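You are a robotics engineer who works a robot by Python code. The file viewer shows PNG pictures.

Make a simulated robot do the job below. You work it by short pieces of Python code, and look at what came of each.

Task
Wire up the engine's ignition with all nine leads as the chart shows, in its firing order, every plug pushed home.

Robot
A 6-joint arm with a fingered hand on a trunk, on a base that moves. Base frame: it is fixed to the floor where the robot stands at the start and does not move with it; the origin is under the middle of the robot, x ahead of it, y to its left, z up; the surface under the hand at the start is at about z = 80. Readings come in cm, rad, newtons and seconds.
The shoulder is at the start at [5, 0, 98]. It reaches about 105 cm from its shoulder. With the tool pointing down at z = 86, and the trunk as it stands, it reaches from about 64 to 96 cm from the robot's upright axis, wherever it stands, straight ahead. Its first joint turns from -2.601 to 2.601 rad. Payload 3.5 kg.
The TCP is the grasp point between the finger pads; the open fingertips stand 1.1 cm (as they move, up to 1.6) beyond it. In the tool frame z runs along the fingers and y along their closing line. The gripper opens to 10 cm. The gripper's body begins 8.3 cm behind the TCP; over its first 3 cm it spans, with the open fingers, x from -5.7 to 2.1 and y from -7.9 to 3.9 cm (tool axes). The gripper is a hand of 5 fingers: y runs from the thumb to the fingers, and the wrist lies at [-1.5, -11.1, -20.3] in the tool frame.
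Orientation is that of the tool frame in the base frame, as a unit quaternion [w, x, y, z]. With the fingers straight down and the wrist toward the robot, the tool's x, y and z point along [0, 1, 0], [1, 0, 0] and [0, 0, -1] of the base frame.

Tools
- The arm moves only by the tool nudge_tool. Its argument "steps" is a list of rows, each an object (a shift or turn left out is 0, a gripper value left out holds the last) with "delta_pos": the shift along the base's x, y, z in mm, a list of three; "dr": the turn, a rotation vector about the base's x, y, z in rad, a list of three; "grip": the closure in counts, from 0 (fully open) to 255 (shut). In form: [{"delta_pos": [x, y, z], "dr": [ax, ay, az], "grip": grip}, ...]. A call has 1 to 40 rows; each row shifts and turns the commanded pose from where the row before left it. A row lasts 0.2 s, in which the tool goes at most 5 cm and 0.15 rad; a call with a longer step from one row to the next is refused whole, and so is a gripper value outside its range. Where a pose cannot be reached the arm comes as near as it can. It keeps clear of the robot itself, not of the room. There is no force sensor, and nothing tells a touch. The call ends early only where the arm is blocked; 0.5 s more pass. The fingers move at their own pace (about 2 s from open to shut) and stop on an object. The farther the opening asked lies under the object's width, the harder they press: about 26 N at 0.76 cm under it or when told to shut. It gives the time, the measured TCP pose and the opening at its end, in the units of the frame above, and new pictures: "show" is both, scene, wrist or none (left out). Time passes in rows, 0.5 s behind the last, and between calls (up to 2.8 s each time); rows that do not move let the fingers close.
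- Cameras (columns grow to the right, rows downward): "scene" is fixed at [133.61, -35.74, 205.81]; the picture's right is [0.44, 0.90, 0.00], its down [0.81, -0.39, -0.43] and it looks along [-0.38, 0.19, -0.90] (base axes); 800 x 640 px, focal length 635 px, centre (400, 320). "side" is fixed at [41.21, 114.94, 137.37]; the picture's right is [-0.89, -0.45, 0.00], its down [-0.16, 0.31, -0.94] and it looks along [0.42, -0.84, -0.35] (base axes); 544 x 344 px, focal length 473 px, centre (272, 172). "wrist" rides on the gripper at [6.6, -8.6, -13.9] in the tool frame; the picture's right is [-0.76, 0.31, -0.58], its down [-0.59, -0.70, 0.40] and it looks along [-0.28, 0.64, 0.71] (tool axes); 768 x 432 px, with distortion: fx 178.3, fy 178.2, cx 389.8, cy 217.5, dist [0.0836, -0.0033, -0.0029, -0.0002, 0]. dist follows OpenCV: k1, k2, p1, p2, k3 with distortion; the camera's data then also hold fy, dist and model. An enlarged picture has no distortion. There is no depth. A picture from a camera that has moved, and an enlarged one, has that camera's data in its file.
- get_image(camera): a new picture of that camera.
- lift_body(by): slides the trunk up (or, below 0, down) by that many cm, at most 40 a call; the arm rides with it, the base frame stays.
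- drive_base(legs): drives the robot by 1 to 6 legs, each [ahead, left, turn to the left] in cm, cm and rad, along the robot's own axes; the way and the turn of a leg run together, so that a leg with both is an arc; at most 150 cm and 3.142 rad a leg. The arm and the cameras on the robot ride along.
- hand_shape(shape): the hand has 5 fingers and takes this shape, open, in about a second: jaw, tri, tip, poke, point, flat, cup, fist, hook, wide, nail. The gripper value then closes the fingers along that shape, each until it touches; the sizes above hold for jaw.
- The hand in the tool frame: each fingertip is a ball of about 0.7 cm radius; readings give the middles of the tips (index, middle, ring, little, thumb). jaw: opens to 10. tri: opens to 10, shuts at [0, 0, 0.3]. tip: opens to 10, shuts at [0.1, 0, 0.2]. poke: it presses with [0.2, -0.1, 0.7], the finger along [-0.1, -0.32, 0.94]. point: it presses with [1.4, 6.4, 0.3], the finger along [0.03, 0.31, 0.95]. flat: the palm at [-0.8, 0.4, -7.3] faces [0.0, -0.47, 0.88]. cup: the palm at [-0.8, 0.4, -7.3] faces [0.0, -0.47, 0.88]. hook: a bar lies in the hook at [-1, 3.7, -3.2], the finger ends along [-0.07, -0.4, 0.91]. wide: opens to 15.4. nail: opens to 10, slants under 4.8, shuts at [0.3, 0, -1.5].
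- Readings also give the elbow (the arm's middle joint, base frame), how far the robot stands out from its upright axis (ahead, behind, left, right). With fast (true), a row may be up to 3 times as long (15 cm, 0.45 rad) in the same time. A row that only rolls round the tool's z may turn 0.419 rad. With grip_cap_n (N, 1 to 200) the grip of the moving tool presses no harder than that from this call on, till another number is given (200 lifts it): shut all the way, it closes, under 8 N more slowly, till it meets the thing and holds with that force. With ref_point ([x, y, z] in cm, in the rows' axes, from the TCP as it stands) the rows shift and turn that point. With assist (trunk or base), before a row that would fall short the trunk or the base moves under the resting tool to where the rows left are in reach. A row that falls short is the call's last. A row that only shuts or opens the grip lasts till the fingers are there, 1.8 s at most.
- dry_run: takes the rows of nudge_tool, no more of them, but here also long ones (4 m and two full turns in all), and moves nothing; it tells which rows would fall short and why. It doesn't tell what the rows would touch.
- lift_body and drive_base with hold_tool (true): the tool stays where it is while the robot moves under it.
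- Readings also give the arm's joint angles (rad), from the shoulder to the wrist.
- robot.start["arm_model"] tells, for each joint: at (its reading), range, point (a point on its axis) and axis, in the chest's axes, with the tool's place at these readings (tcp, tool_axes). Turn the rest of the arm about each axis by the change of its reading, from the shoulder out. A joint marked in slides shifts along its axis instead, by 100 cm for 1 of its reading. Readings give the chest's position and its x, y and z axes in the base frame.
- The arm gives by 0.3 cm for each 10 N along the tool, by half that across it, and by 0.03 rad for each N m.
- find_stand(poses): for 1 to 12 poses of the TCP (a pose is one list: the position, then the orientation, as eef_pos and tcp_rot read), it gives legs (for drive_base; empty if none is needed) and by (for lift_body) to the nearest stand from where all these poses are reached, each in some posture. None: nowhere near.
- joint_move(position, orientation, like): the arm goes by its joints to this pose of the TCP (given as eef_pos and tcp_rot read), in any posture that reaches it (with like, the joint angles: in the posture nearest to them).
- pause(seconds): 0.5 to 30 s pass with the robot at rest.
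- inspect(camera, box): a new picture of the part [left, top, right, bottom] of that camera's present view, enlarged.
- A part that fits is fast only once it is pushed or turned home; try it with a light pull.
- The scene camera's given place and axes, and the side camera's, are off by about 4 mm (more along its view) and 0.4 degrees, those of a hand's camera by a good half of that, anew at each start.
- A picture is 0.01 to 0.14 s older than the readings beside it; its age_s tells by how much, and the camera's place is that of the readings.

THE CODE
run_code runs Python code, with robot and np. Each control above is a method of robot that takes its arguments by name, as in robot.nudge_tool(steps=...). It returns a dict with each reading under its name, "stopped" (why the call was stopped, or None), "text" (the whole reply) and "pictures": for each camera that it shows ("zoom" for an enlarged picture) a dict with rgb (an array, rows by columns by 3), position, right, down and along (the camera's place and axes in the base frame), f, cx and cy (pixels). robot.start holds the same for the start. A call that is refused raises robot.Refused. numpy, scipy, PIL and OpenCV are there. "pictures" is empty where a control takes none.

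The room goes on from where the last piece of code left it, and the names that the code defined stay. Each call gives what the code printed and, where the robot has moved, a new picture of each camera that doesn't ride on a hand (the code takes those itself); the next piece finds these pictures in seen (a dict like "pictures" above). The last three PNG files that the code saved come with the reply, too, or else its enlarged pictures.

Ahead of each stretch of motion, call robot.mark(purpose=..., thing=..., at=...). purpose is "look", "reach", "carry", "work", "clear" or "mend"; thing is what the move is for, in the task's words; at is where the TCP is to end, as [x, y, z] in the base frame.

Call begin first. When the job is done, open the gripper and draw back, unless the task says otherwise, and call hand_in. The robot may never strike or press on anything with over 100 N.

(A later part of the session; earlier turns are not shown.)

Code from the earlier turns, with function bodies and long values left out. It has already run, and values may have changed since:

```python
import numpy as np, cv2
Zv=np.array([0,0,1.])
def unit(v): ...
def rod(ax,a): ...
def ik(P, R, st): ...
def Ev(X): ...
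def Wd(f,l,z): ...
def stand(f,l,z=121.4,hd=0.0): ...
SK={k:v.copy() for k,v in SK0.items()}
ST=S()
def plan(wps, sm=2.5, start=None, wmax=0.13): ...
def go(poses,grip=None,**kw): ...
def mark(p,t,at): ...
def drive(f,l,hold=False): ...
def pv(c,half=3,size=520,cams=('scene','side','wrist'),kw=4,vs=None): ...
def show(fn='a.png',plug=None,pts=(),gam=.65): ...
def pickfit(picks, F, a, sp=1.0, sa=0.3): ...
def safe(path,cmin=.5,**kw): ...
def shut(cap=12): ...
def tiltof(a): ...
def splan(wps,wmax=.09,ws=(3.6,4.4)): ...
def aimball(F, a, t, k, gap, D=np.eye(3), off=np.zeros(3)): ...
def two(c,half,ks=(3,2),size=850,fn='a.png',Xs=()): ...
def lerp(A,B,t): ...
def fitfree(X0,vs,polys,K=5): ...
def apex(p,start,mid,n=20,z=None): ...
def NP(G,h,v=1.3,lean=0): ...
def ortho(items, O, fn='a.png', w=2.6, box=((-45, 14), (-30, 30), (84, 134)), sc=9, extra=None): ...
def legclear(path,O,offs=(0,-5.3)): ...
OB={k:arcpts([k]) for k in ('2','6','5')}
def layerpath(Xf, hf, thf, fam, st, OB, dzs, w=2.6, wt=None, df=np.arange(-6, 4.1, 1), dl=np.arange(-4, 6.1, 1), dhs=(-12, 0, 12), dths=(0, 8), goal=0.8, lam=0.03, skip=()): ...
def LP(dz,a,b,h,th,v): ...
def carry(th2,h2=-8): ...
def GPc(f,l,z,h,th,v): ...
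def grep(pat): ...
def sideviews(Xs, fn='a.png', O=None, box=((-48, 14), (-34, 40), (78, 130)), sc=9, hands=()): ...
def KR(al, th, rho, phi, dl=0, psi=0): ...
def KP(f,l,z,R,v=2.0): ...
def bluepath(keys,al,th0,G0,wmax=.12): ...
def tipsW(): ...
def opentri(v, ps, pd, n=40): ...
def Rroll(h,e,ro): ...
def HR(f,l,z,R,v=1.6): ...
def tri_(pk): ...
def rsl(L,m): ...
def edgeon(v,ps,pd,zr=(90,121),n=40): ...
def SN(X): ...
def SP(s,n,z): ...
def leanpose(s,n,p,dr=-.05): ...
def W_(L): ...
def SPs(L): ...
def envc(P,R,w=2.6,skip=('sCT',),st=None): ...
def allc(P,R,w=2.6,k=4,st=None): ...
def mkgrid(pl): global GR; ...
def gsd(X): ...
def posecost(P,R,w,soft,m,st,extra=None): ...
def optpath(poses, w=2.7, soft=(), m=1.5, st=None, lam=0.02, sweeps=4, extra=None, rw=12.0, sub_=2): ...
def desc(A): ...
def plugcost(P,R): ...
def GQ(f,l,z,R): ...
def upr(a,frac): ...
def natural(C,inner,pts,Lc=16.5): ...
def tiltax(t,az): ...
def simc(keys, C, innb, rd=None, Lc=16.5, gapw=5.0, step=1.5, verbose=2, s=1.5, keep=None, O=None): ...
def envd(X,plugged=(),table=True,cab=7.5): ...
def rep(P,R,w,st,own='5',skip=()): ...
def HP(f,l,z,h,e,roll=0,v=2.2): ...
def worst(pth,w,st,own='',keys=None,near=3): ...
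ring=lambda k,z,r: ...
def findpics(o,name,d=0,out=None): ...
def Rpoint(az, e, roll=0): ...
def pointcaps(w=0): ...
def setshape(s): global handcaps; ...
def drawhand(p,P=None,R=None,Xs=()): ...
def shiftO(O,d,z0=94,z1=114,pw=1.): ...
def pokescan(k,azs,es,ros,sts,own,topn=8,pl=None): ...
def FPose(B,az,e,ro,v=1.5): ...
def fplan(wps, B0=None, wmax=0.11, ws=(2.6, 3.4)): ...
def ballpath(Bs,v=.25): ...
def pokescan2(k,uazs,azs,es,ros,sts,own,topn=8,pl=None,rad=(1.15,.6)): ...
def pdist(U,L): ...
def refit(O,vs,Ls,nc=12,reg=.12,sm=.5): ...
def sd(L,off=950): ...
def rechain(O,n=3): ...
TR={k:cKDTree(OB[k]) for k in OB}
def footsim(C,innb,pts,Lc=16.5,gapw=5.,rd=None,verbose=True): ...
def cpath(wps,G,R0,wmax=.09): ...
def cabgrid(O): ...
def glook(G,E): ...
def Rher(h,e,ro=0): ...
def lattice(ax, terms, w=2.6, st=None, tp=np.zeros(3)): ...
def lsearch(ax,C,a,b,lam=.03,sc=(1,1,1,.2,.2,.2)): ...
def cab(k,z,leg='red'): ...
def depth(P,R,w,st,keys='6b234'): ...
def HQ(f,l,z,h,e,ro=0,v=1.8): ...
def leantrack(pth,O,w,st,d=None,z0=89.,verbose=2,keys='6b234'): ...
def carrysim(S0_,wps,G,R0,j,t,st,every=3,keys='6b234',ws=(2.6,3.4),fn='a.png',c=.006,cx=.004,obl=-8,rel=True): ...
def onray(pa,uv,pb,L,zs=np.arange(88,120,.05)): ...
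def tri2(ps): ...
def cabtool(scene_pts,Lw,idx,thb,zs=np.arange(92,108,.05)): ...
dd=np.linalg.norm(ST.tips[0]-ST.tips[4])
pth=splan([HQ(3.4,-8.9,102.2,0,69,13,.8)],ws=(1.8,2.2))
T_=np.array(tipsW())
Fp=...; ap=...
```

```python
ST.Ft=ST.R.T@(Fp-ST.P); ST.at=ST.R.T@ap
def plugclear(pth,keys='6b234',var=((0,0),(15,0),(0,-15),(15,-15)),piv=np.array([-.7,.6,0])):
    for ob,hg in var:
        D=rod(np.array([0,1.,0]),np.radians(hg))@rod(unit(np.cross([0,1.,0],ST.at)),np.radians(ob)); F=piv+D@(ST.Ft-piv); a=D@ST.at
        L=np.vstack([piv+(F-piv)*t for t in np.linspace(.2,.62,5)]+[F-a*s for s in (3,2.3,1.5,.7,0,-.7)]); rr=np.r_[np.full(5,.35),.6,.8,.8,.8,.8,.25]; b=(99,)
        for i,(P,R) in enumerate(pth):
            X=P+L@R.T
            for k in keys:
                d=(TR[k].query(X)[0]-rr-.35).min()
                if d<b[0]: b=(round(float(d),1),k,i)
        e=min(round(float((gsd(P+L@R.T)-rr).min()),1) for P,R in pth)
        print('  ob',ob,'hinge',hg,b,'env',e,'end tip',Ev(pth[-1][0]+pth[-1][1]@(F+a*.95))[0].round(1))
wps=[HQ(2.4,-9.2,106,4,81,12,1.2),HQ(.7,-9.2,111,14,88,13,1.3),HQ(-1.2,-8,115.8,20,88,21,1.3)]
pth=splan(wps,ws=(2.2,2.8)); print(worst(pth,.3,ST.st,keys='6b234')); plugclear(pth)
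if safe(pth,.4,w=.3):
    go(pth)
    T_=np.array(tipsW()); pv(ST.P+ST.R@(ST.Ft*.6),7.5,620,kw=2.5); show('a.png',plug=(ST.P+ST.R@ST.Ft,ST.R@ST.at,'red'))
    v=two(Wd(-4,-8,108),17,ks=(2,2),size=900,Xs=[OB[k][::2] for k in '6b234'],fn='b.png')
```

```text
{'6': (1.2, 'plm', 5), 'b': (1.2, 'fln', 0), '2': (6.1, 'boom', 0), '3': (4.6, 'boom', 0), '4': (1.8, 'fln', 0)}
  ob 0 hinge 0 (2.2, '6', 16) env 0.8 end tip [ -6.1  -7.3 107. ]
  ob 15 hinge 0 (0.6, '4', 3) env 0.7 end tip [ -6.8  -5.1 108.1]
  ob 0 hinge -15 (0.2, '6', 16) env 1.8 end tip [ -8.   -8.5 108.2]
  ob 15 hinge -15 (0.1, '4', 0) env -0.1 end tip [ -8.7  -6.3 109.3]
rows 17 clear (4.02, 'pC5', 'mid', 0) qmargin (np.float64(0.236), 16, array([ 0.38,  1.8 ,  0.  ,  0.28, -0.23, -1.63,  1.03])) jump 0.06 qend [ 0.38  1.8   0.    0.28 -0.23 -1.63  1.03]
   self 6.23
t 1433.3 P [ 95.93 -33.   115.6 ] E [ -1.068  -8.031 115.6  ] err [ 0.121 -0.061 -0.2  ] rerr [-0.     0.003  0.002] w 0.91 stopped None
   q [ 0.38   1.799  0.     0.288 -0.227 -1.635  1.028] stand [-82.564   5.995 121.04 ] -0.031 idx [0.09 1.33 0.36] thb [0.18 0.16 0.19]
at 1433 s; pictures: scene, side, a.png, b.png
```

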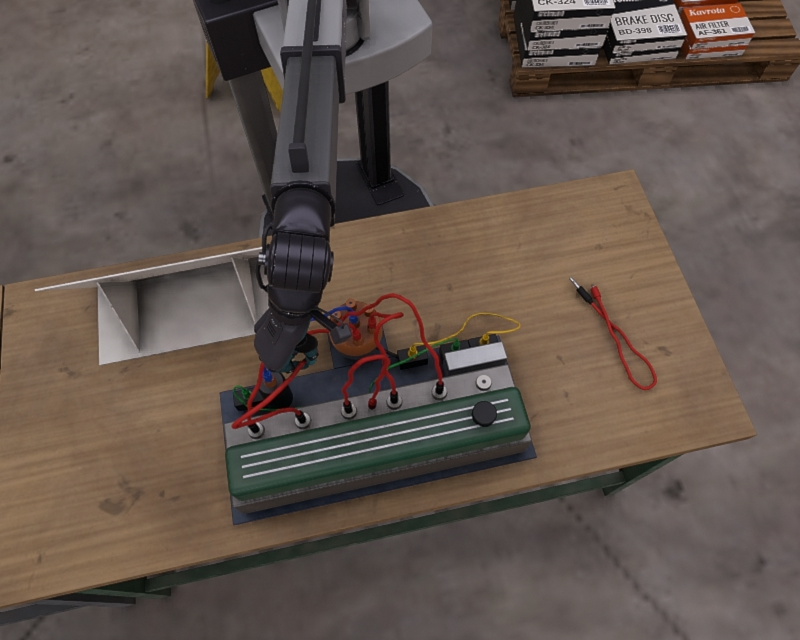

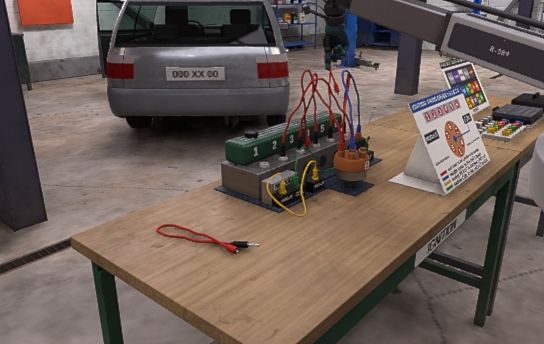

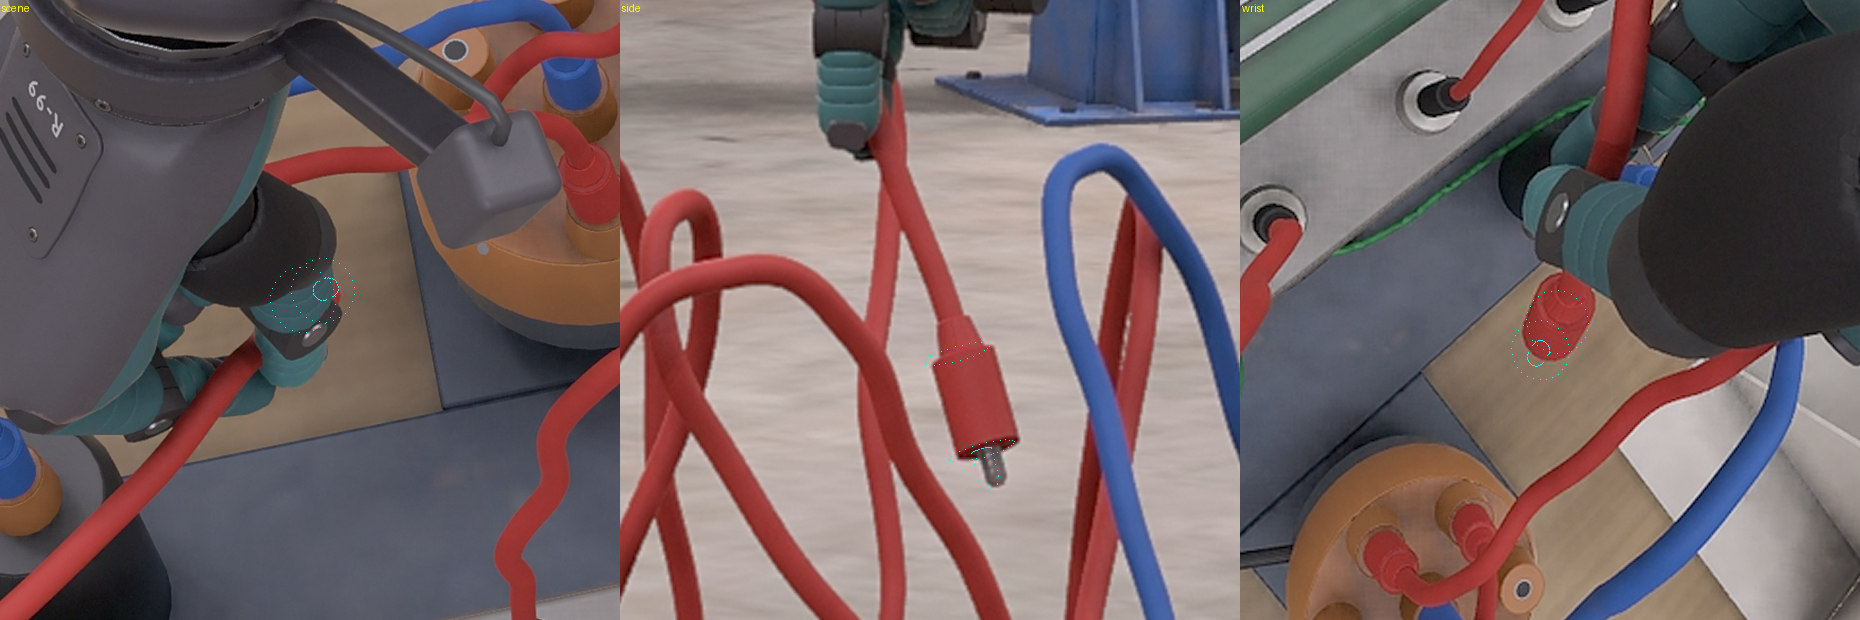

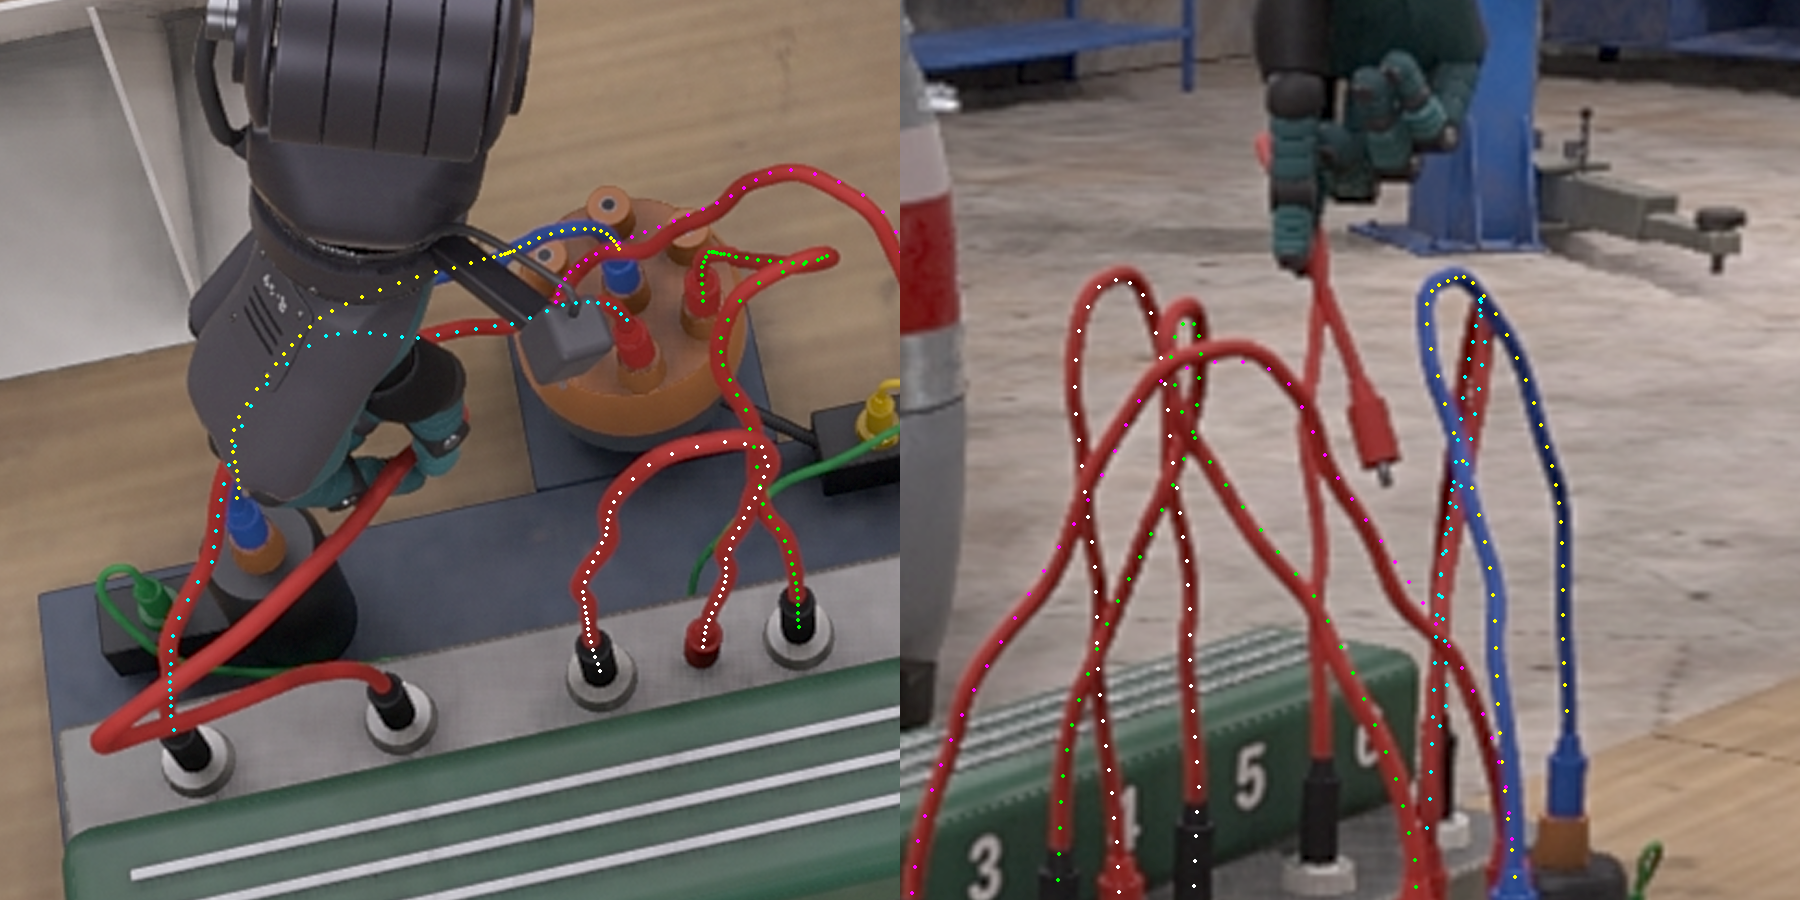

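```python
Fp,ap=pickfit([(-2.35,962,356),(0,987,447),(.7,995,478),(-2.35,1567,300),(0,1549,335)],ST.P+ST.R@ST.Ft,ST.R@ST.at)
print('face',Ev(Fp),tiltof(ap),'tool',ST.R.T@(Fp-ST.P),ST.R.T@ap); ST.Ft=ST.R.T@(Fp-ST.P); ST.at=ST.R.T@ap
def TQ(f,l,z,h,e,ro,v=1.5): R=Rher(h,e,ro); return (Wd(f,l,z)-R@(ST.Ft+ST.at*.95),R,v)
wps=[TQ(-6.8,-2.5,108.6,24,86,27,1.4),TQ(-12,-.6,109.3,28,84,28,1.4),TQ(-17.5,2.2,108,30,82,26,1.5),TQ(-19.8,3.6,101.5,30,77,18,1.4)]
pth=splan(wps,ws=(2.2,2.8)); print(worst(pth,.3,ST.st,keys='6b234')); plugclear(pth,var=((0,0),(10,0),(0,-10),(0,10)))
for P,R in pth[::3]+pth[-1:]: print(Ev(P)[0].round(1),tiltof(R@ST.at),ik(P,R,ST.st)[0][3:].round(2))
stD=stand(-88.5,6,121.04,-.031)
for h in (15,25,35,45):
    R=Rher(h,67,2); R=upr(R@ST.at,1)@R; P=SK['T5']+Zv*.3-R@ST.Ft; print(h,Ev(P)[0].round(1),worst([(P,R)],.3,stD,keys='6b23'),ik(P,R,stD)[0][3:].round(2))
```

```text
resid [0.04, 0.03, 0.07, 0.03, 0.02]
face [[ -5.448  -7.945 107.652]] [-28.5  12. ] tool [-4.334  1.373  7.855] [-0.406 -0.029  0.913]
{'6': (4.9, 'rng', 0), 'b': (3.1, 'mid', 10), '2': (3.8, 'idx', 18), '3': (5.2, 'thb', 8), '4': (3.9, 'idx', 5)}
  ob 0 hinge 0 (1.6, 'b', 8) env 6.7 end tip [-19.8   3.6 101.5]
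  ob 10 hinge 0 (2.2, '2', 10) env 7.7 end tip [-20.6   5.  102. ]
  ob 0 hinge -10 (0.7, 'b', 7) env 7.2 end tip [-21.1   2.7 102. ]
  ob 0 hinge 10 (1.0, '2', 11) env 6.1 end tip [-18.4   4.5 101.3]
[ -1.2  -8.  115.8] [-28.3  12.1] [ 0.28 -0.23 -1.63  1.03]
[ -1.5  -6.  116.5] [-28.9  13.8] [ 0.28 -0.18 -1.66  1.02]
[ -3.2  -3.1 117.4] [-29.6  15.7] [ 0.27 -0.11 -1.68  1.01]
[ -6.9  -1.6 117.8] [-29.5  15.7] [ 0.23 -0.08 -1.69  0.98]
[-10.6   0.2 117.4] [-28.4  15. ] [ 0.18 -0.09 -1.67  0.98]
[-13.7   1.8 115.7] [-25.8  13.8] [ 0.14 -0.11 -1.62  1.01]
[-15.7   2.9 112.6] [-21.5  12. ] [ 0.09 -0.16 -1.51  1.06]
[-16.7   3.5 111. ] [-19.3  11. ] [ 0.07 -0.18 -1.45  1.1 ]
[-16.7   3.5 111. ] [-19.3  11. ] [ 0.07 -0.18 -1.45  1.1 ]
15 [-18.6   5.1 101.7] {'6': (6.8, 'idx', 0), 'b': (4.5, 'idx', 0), '2': (5.3, 'idx', 0), '3': (3.5, 'idx', 0)} [ 0.05 -0.69 -1.13  1.75]
25 [-18.9   5.1 101.7] {'6': (7.0, 'idx', 0), 'b': (4.3, 'mid', 0), '2': (5.2, 'idx', 0), '3': (3.7, 'idx', 0)} [ 0.03 -0.6  -1.    1.55]
35 [-19.2   5.1 101.7] {'6': (6.9, 'mid', 0), 'b': (4.0, 'mid', 0), '2': (4.9, 'mid', 0), '3': (3.9, 'idx', 0)} [ 0.02 -0.47 -0.88  1.31]
45 [-19.5   5.  101.7] {'6': (6.6, 'mid', 0), 'b': (3.6, 'mid', 0), '2': (4.5, 'mid', 0), '3': (4.1, 'idx', 0)} [ 0.01 -0.29 -0.8   1.03]
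at 1433 s; pictures: none, as the robot has not moved
```

```python
if safe(pth,.4,w=.3):
    go(pth)
    pv(ST.P+ST.R@(ST.Ft*.7),7.5,620,kw=2.5); show('a.png',plug=(ST.P+ST.R@ST.Ft,ST.R@ST.at,'red'))
    v=two(Wd(-9,-6,106),18,ks=(2,2),size=900,Xs=[OB[k][::2] for k in '6b234'],fn='b.png')
```

```text
rows 23 clear (9.82, 'pT3', 'idx', 22) qmargin (np.float64(0.237), 0, array([ 0.38,  1.8 ,  0.  ,  0.28, -0.23, -1.63,  1.03])) jump 0.04 qend [ 0.25  1.79  0.    0.07 -0.18 -1.45  1.1 ]
   self 6.09
t 1438.1 P [ 83.34 -18.17 110.83] E [-16.779   3.441 110.83 ] err [-0.103 -0.004 -0.178] rerr [ 0.001 -0.001 -0.002] w 0.91 stopped None
   q [ 0.257  1.784  0.     0.07  -0.182 -1.443  1.096] stand [-82.62    6.012 121.04 ] -0.031 idx [0.09 1.33 0.36] thb [0.18 0.16 0.19]
at 1438 s; pictures: scene, side, a.png, b.png
```

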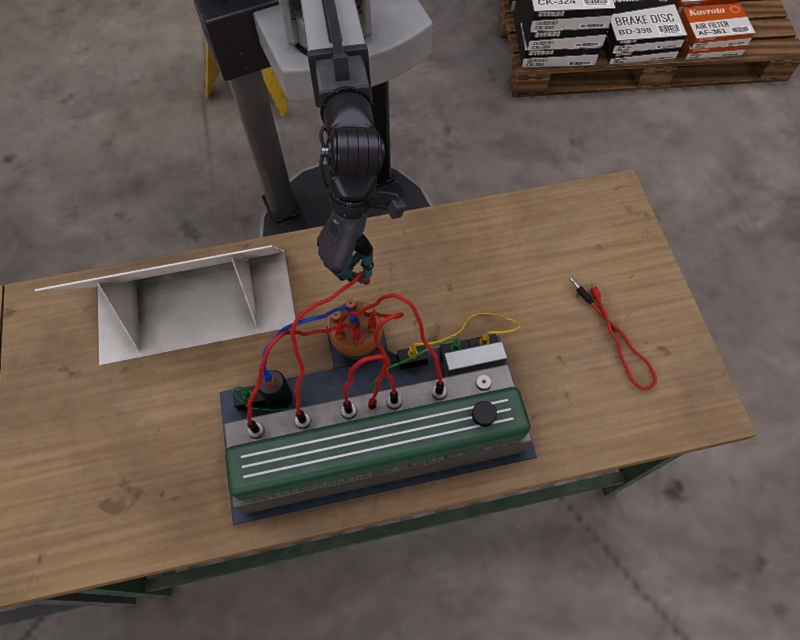

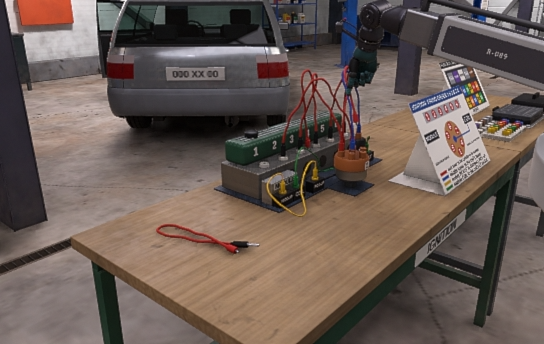

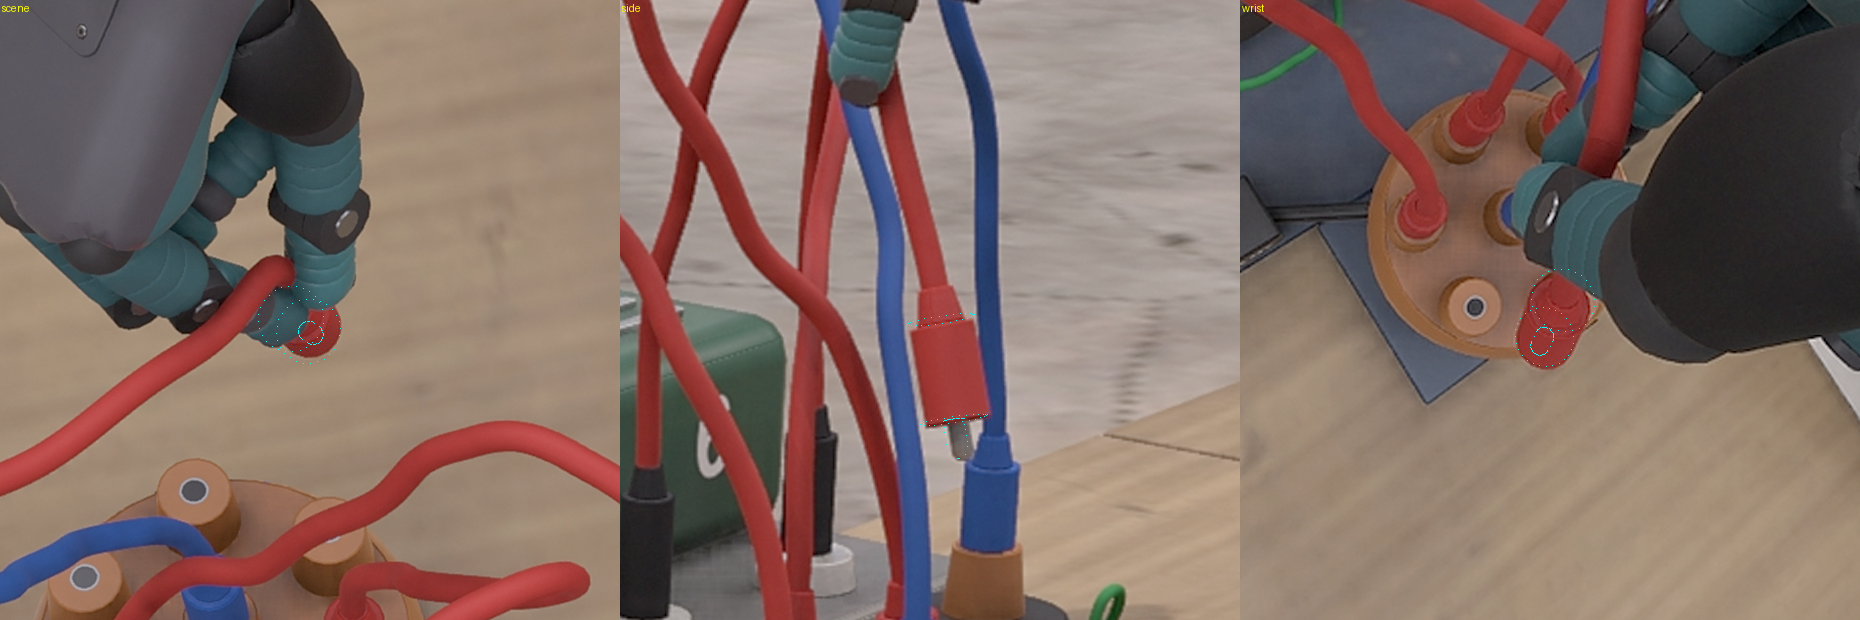

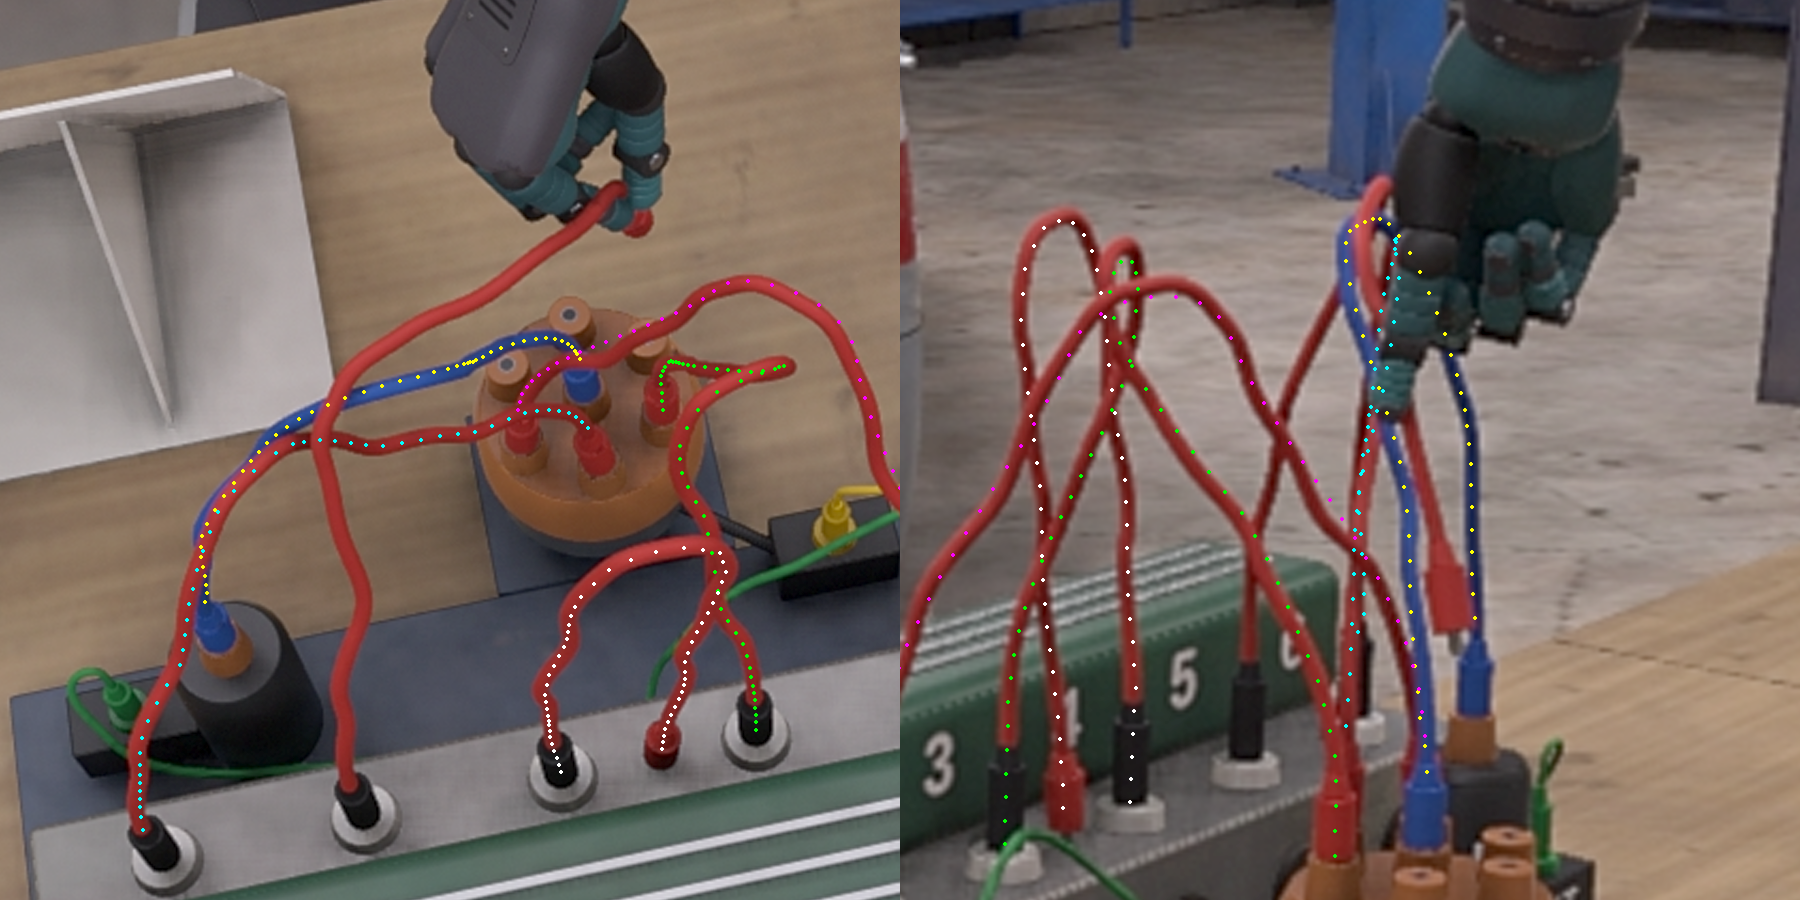

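```python
mark('carry','red plug of lead 5 to tower 5',Wd(-18.9,5.1,103))
drive(-88.5,6,hold=True)
R=Rher(25,67,2); R=upr(R@ST.at,1)@R; Ph=SK['T5']+Zv*2.0-R@ST.Ft
pth=splan([(Ph+Zv*2.5+(ST.Pc-Ph)*np.array([.15,.15,0]),lerp((ST.Pc,ST.Rc),(Ph,R),.75)[1],1.2),(Ph,R,.8)],ws=(2.2,2.8)); print(worst(pth,.3,ST.st,keys='6b234')); plugclear(pth,var=((0,0),))
if safe(pth,.4,w=.3):
    go(pth)
    pv(SK['T5']+Zv*2.2,3.2,620); show('a.png',plug=(ST.P+ST.R@ST.Ft,ST.R@ST.at,'red'),pts=[SK['T5']])
    v=two(Wd(-9,-6,104),18,ks=(2,2),size=900,Xs=[OB[k][::2] for k in '6b234'],fn='b.png')
```

```text
t 1440.0 P [ 83.42 -18.16 110.8 ] E [-16.704   3.469 110.8  ] err [0. 0. 0.] rerr [0. 0. 0.] w 0.91 stopped None
   q [ 0.251  1.763  0.     0.127 -0.183 -1.426  1.105] stand [-88.615   6.009 121.   ] -0.031 idx [0.09 1.33 0.36] thb [0.18 0.16 0.19]
{'6': (7.6, 'idx', 11), 'b': (5.1, 'mid', 10), '2': (3.9, 'idx', 2), '3': (4.4, 'idx', 11), '4': (14.0, 'plm', 0)}
  ob 0 hinge 0 (2.7, 'b', 12) env 1.0 end tip [-18.9   3.3  93.5]
rows 13 clear (3.66, 'pT3', 'idx', 12) qmargin (np.float64(0.167), 12, array([ 0.12,  1.57,  0.  ,  0.03, -0.59, -1.03,  1.53])) jump 0.06 qend [ 0.12  1.57  0.    0.03 -0.59 -1.03  1.53]
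   self 6.53
t 1443.1 P [ 81.8  -16.29 103.36] E [-18.716   4.908 103.36 ] err [ 0.112 -0.214 -0.033] rerr [-0.002 -0.002  0.004] w 0.91 stopped None
   q [ 0.12   1.569  0.     0.035 -0.588 -1.021  1.524] stand [-88.637   6.014 121.   ] -0.031 idx [0.09 1.33 0.36] thb [0.18 0.16 0.19]
at 1443 s; pictures: scene, side, a.png, b.png
```

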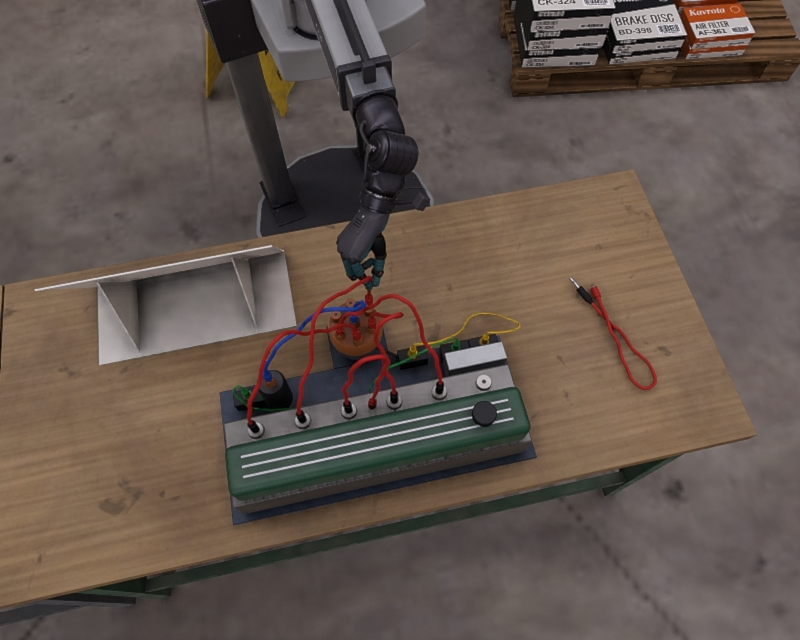

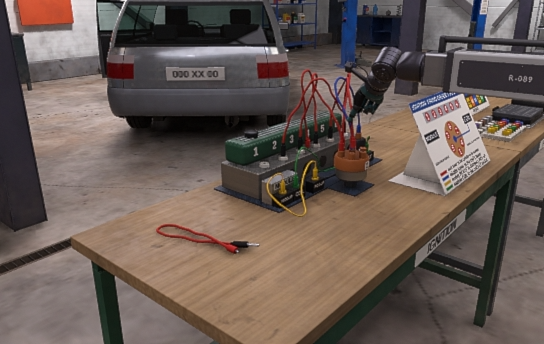

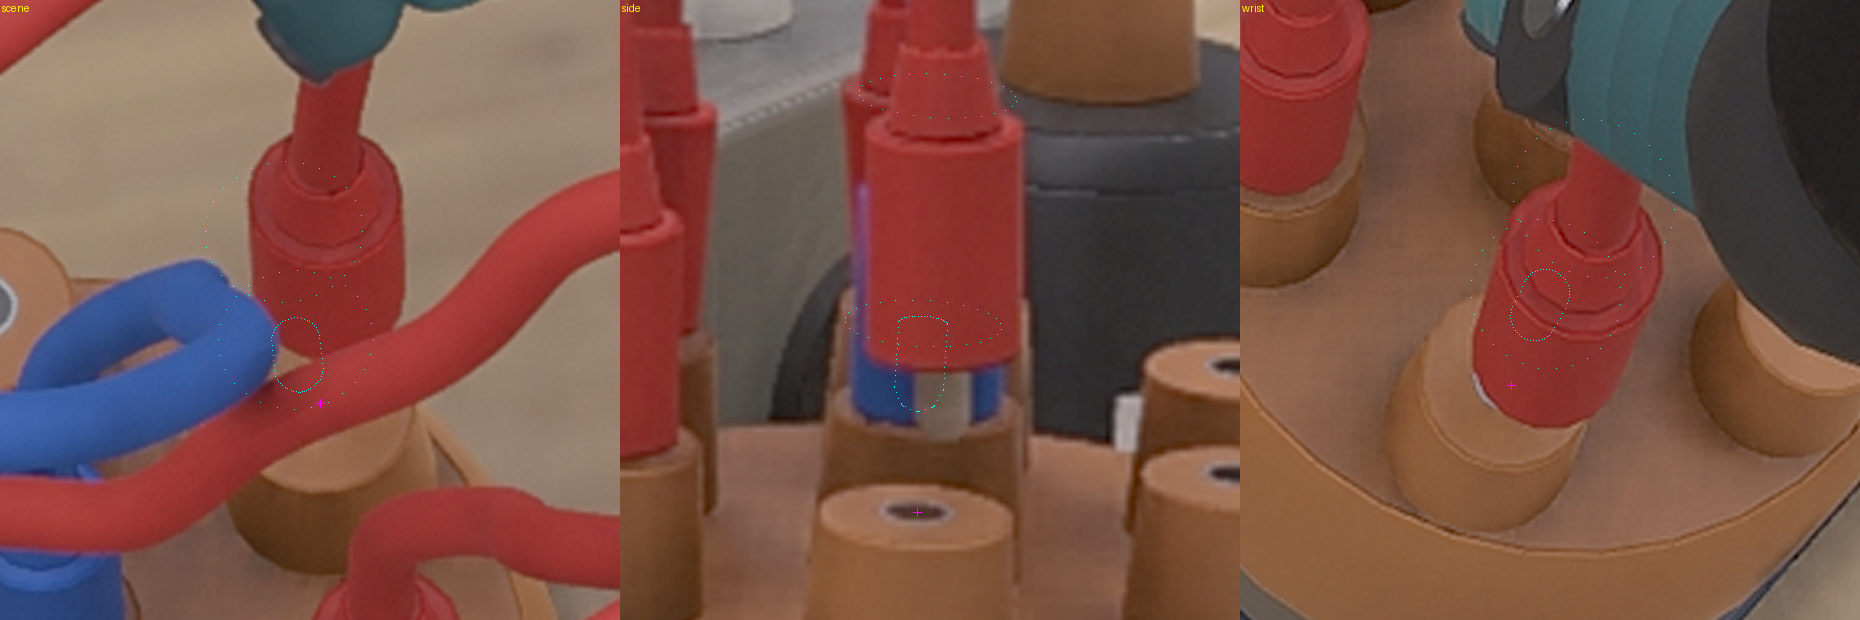

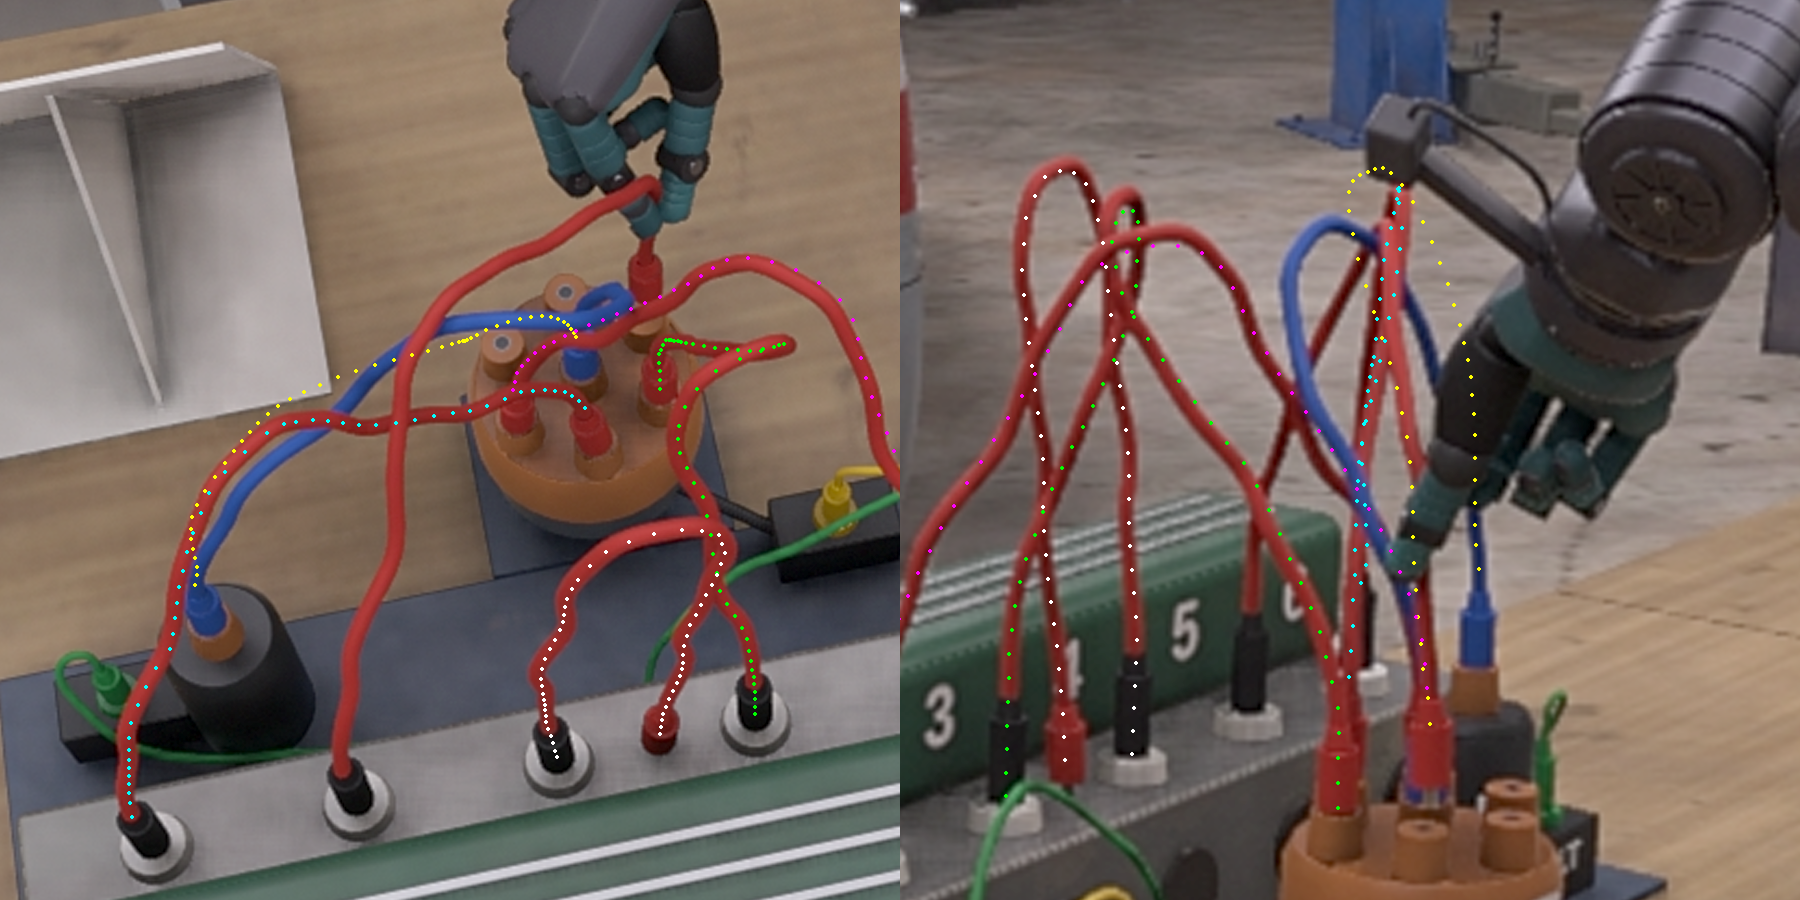

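```python
Fp,ap=pickfit([(-2.35,326,200),(0,329,288),(-2.35,945,130),(0,942,349),(.7,941,412),(-2.35,1585,258),(0,1546,364)],ST.P+ST.R@ST.Ft,ST.R@ST.at)
print('face',Ev(Fp),tiltof(ap),'ball-hole',Ev(Fp+ap*.7)-Ev(SK['T5']))
show('b.png',plug=(Fp,ap,'red'),pts=[SK['T5']])
P,R=aimball(Fp,ap,'red','T5',.15,upr(ap,.8)); print(Ev(P)-Ev(ST.Pc))
go(plan([(P+Zv*.2,R,.4),(P,R,.25)],sm=1.3))
pv(SK['T5']+Zv*1.6,2.8,620); show('a.png',plug=(ST.Pc+ST.Rc@ST.Ft,ST.Rc@ST.at,'red'),pts=[SK['T5']])
```

```text
resid [0.03, 0.03, 0.04, 0.0, 0.03, 0.03, 0.03]
face [[-19.217   3.567  94.402]] [-3.8  0.2] ball-hole [[-0.382  0.279  1.205]]
[[-0.137 -0.255 -0.802]]
t 1444.1 P [ 81.71 -16.31 102.63] E [-18.799   4.867 102.63 ] err [ 0.215 -0.019  0.039] rerr [0.003 0.003 0.004] w 0.91 stopped None
   q [ 0.122  1.541  0.     0.024 -0.618 -0.958  1.574] stand [-88.639   6.023 121.   ] -0.031 idx [0.09 1.33 0.36] thb [0.18 0.16 0.19]
at 1444 s; pictures: scene, side, b.png, a.png
```

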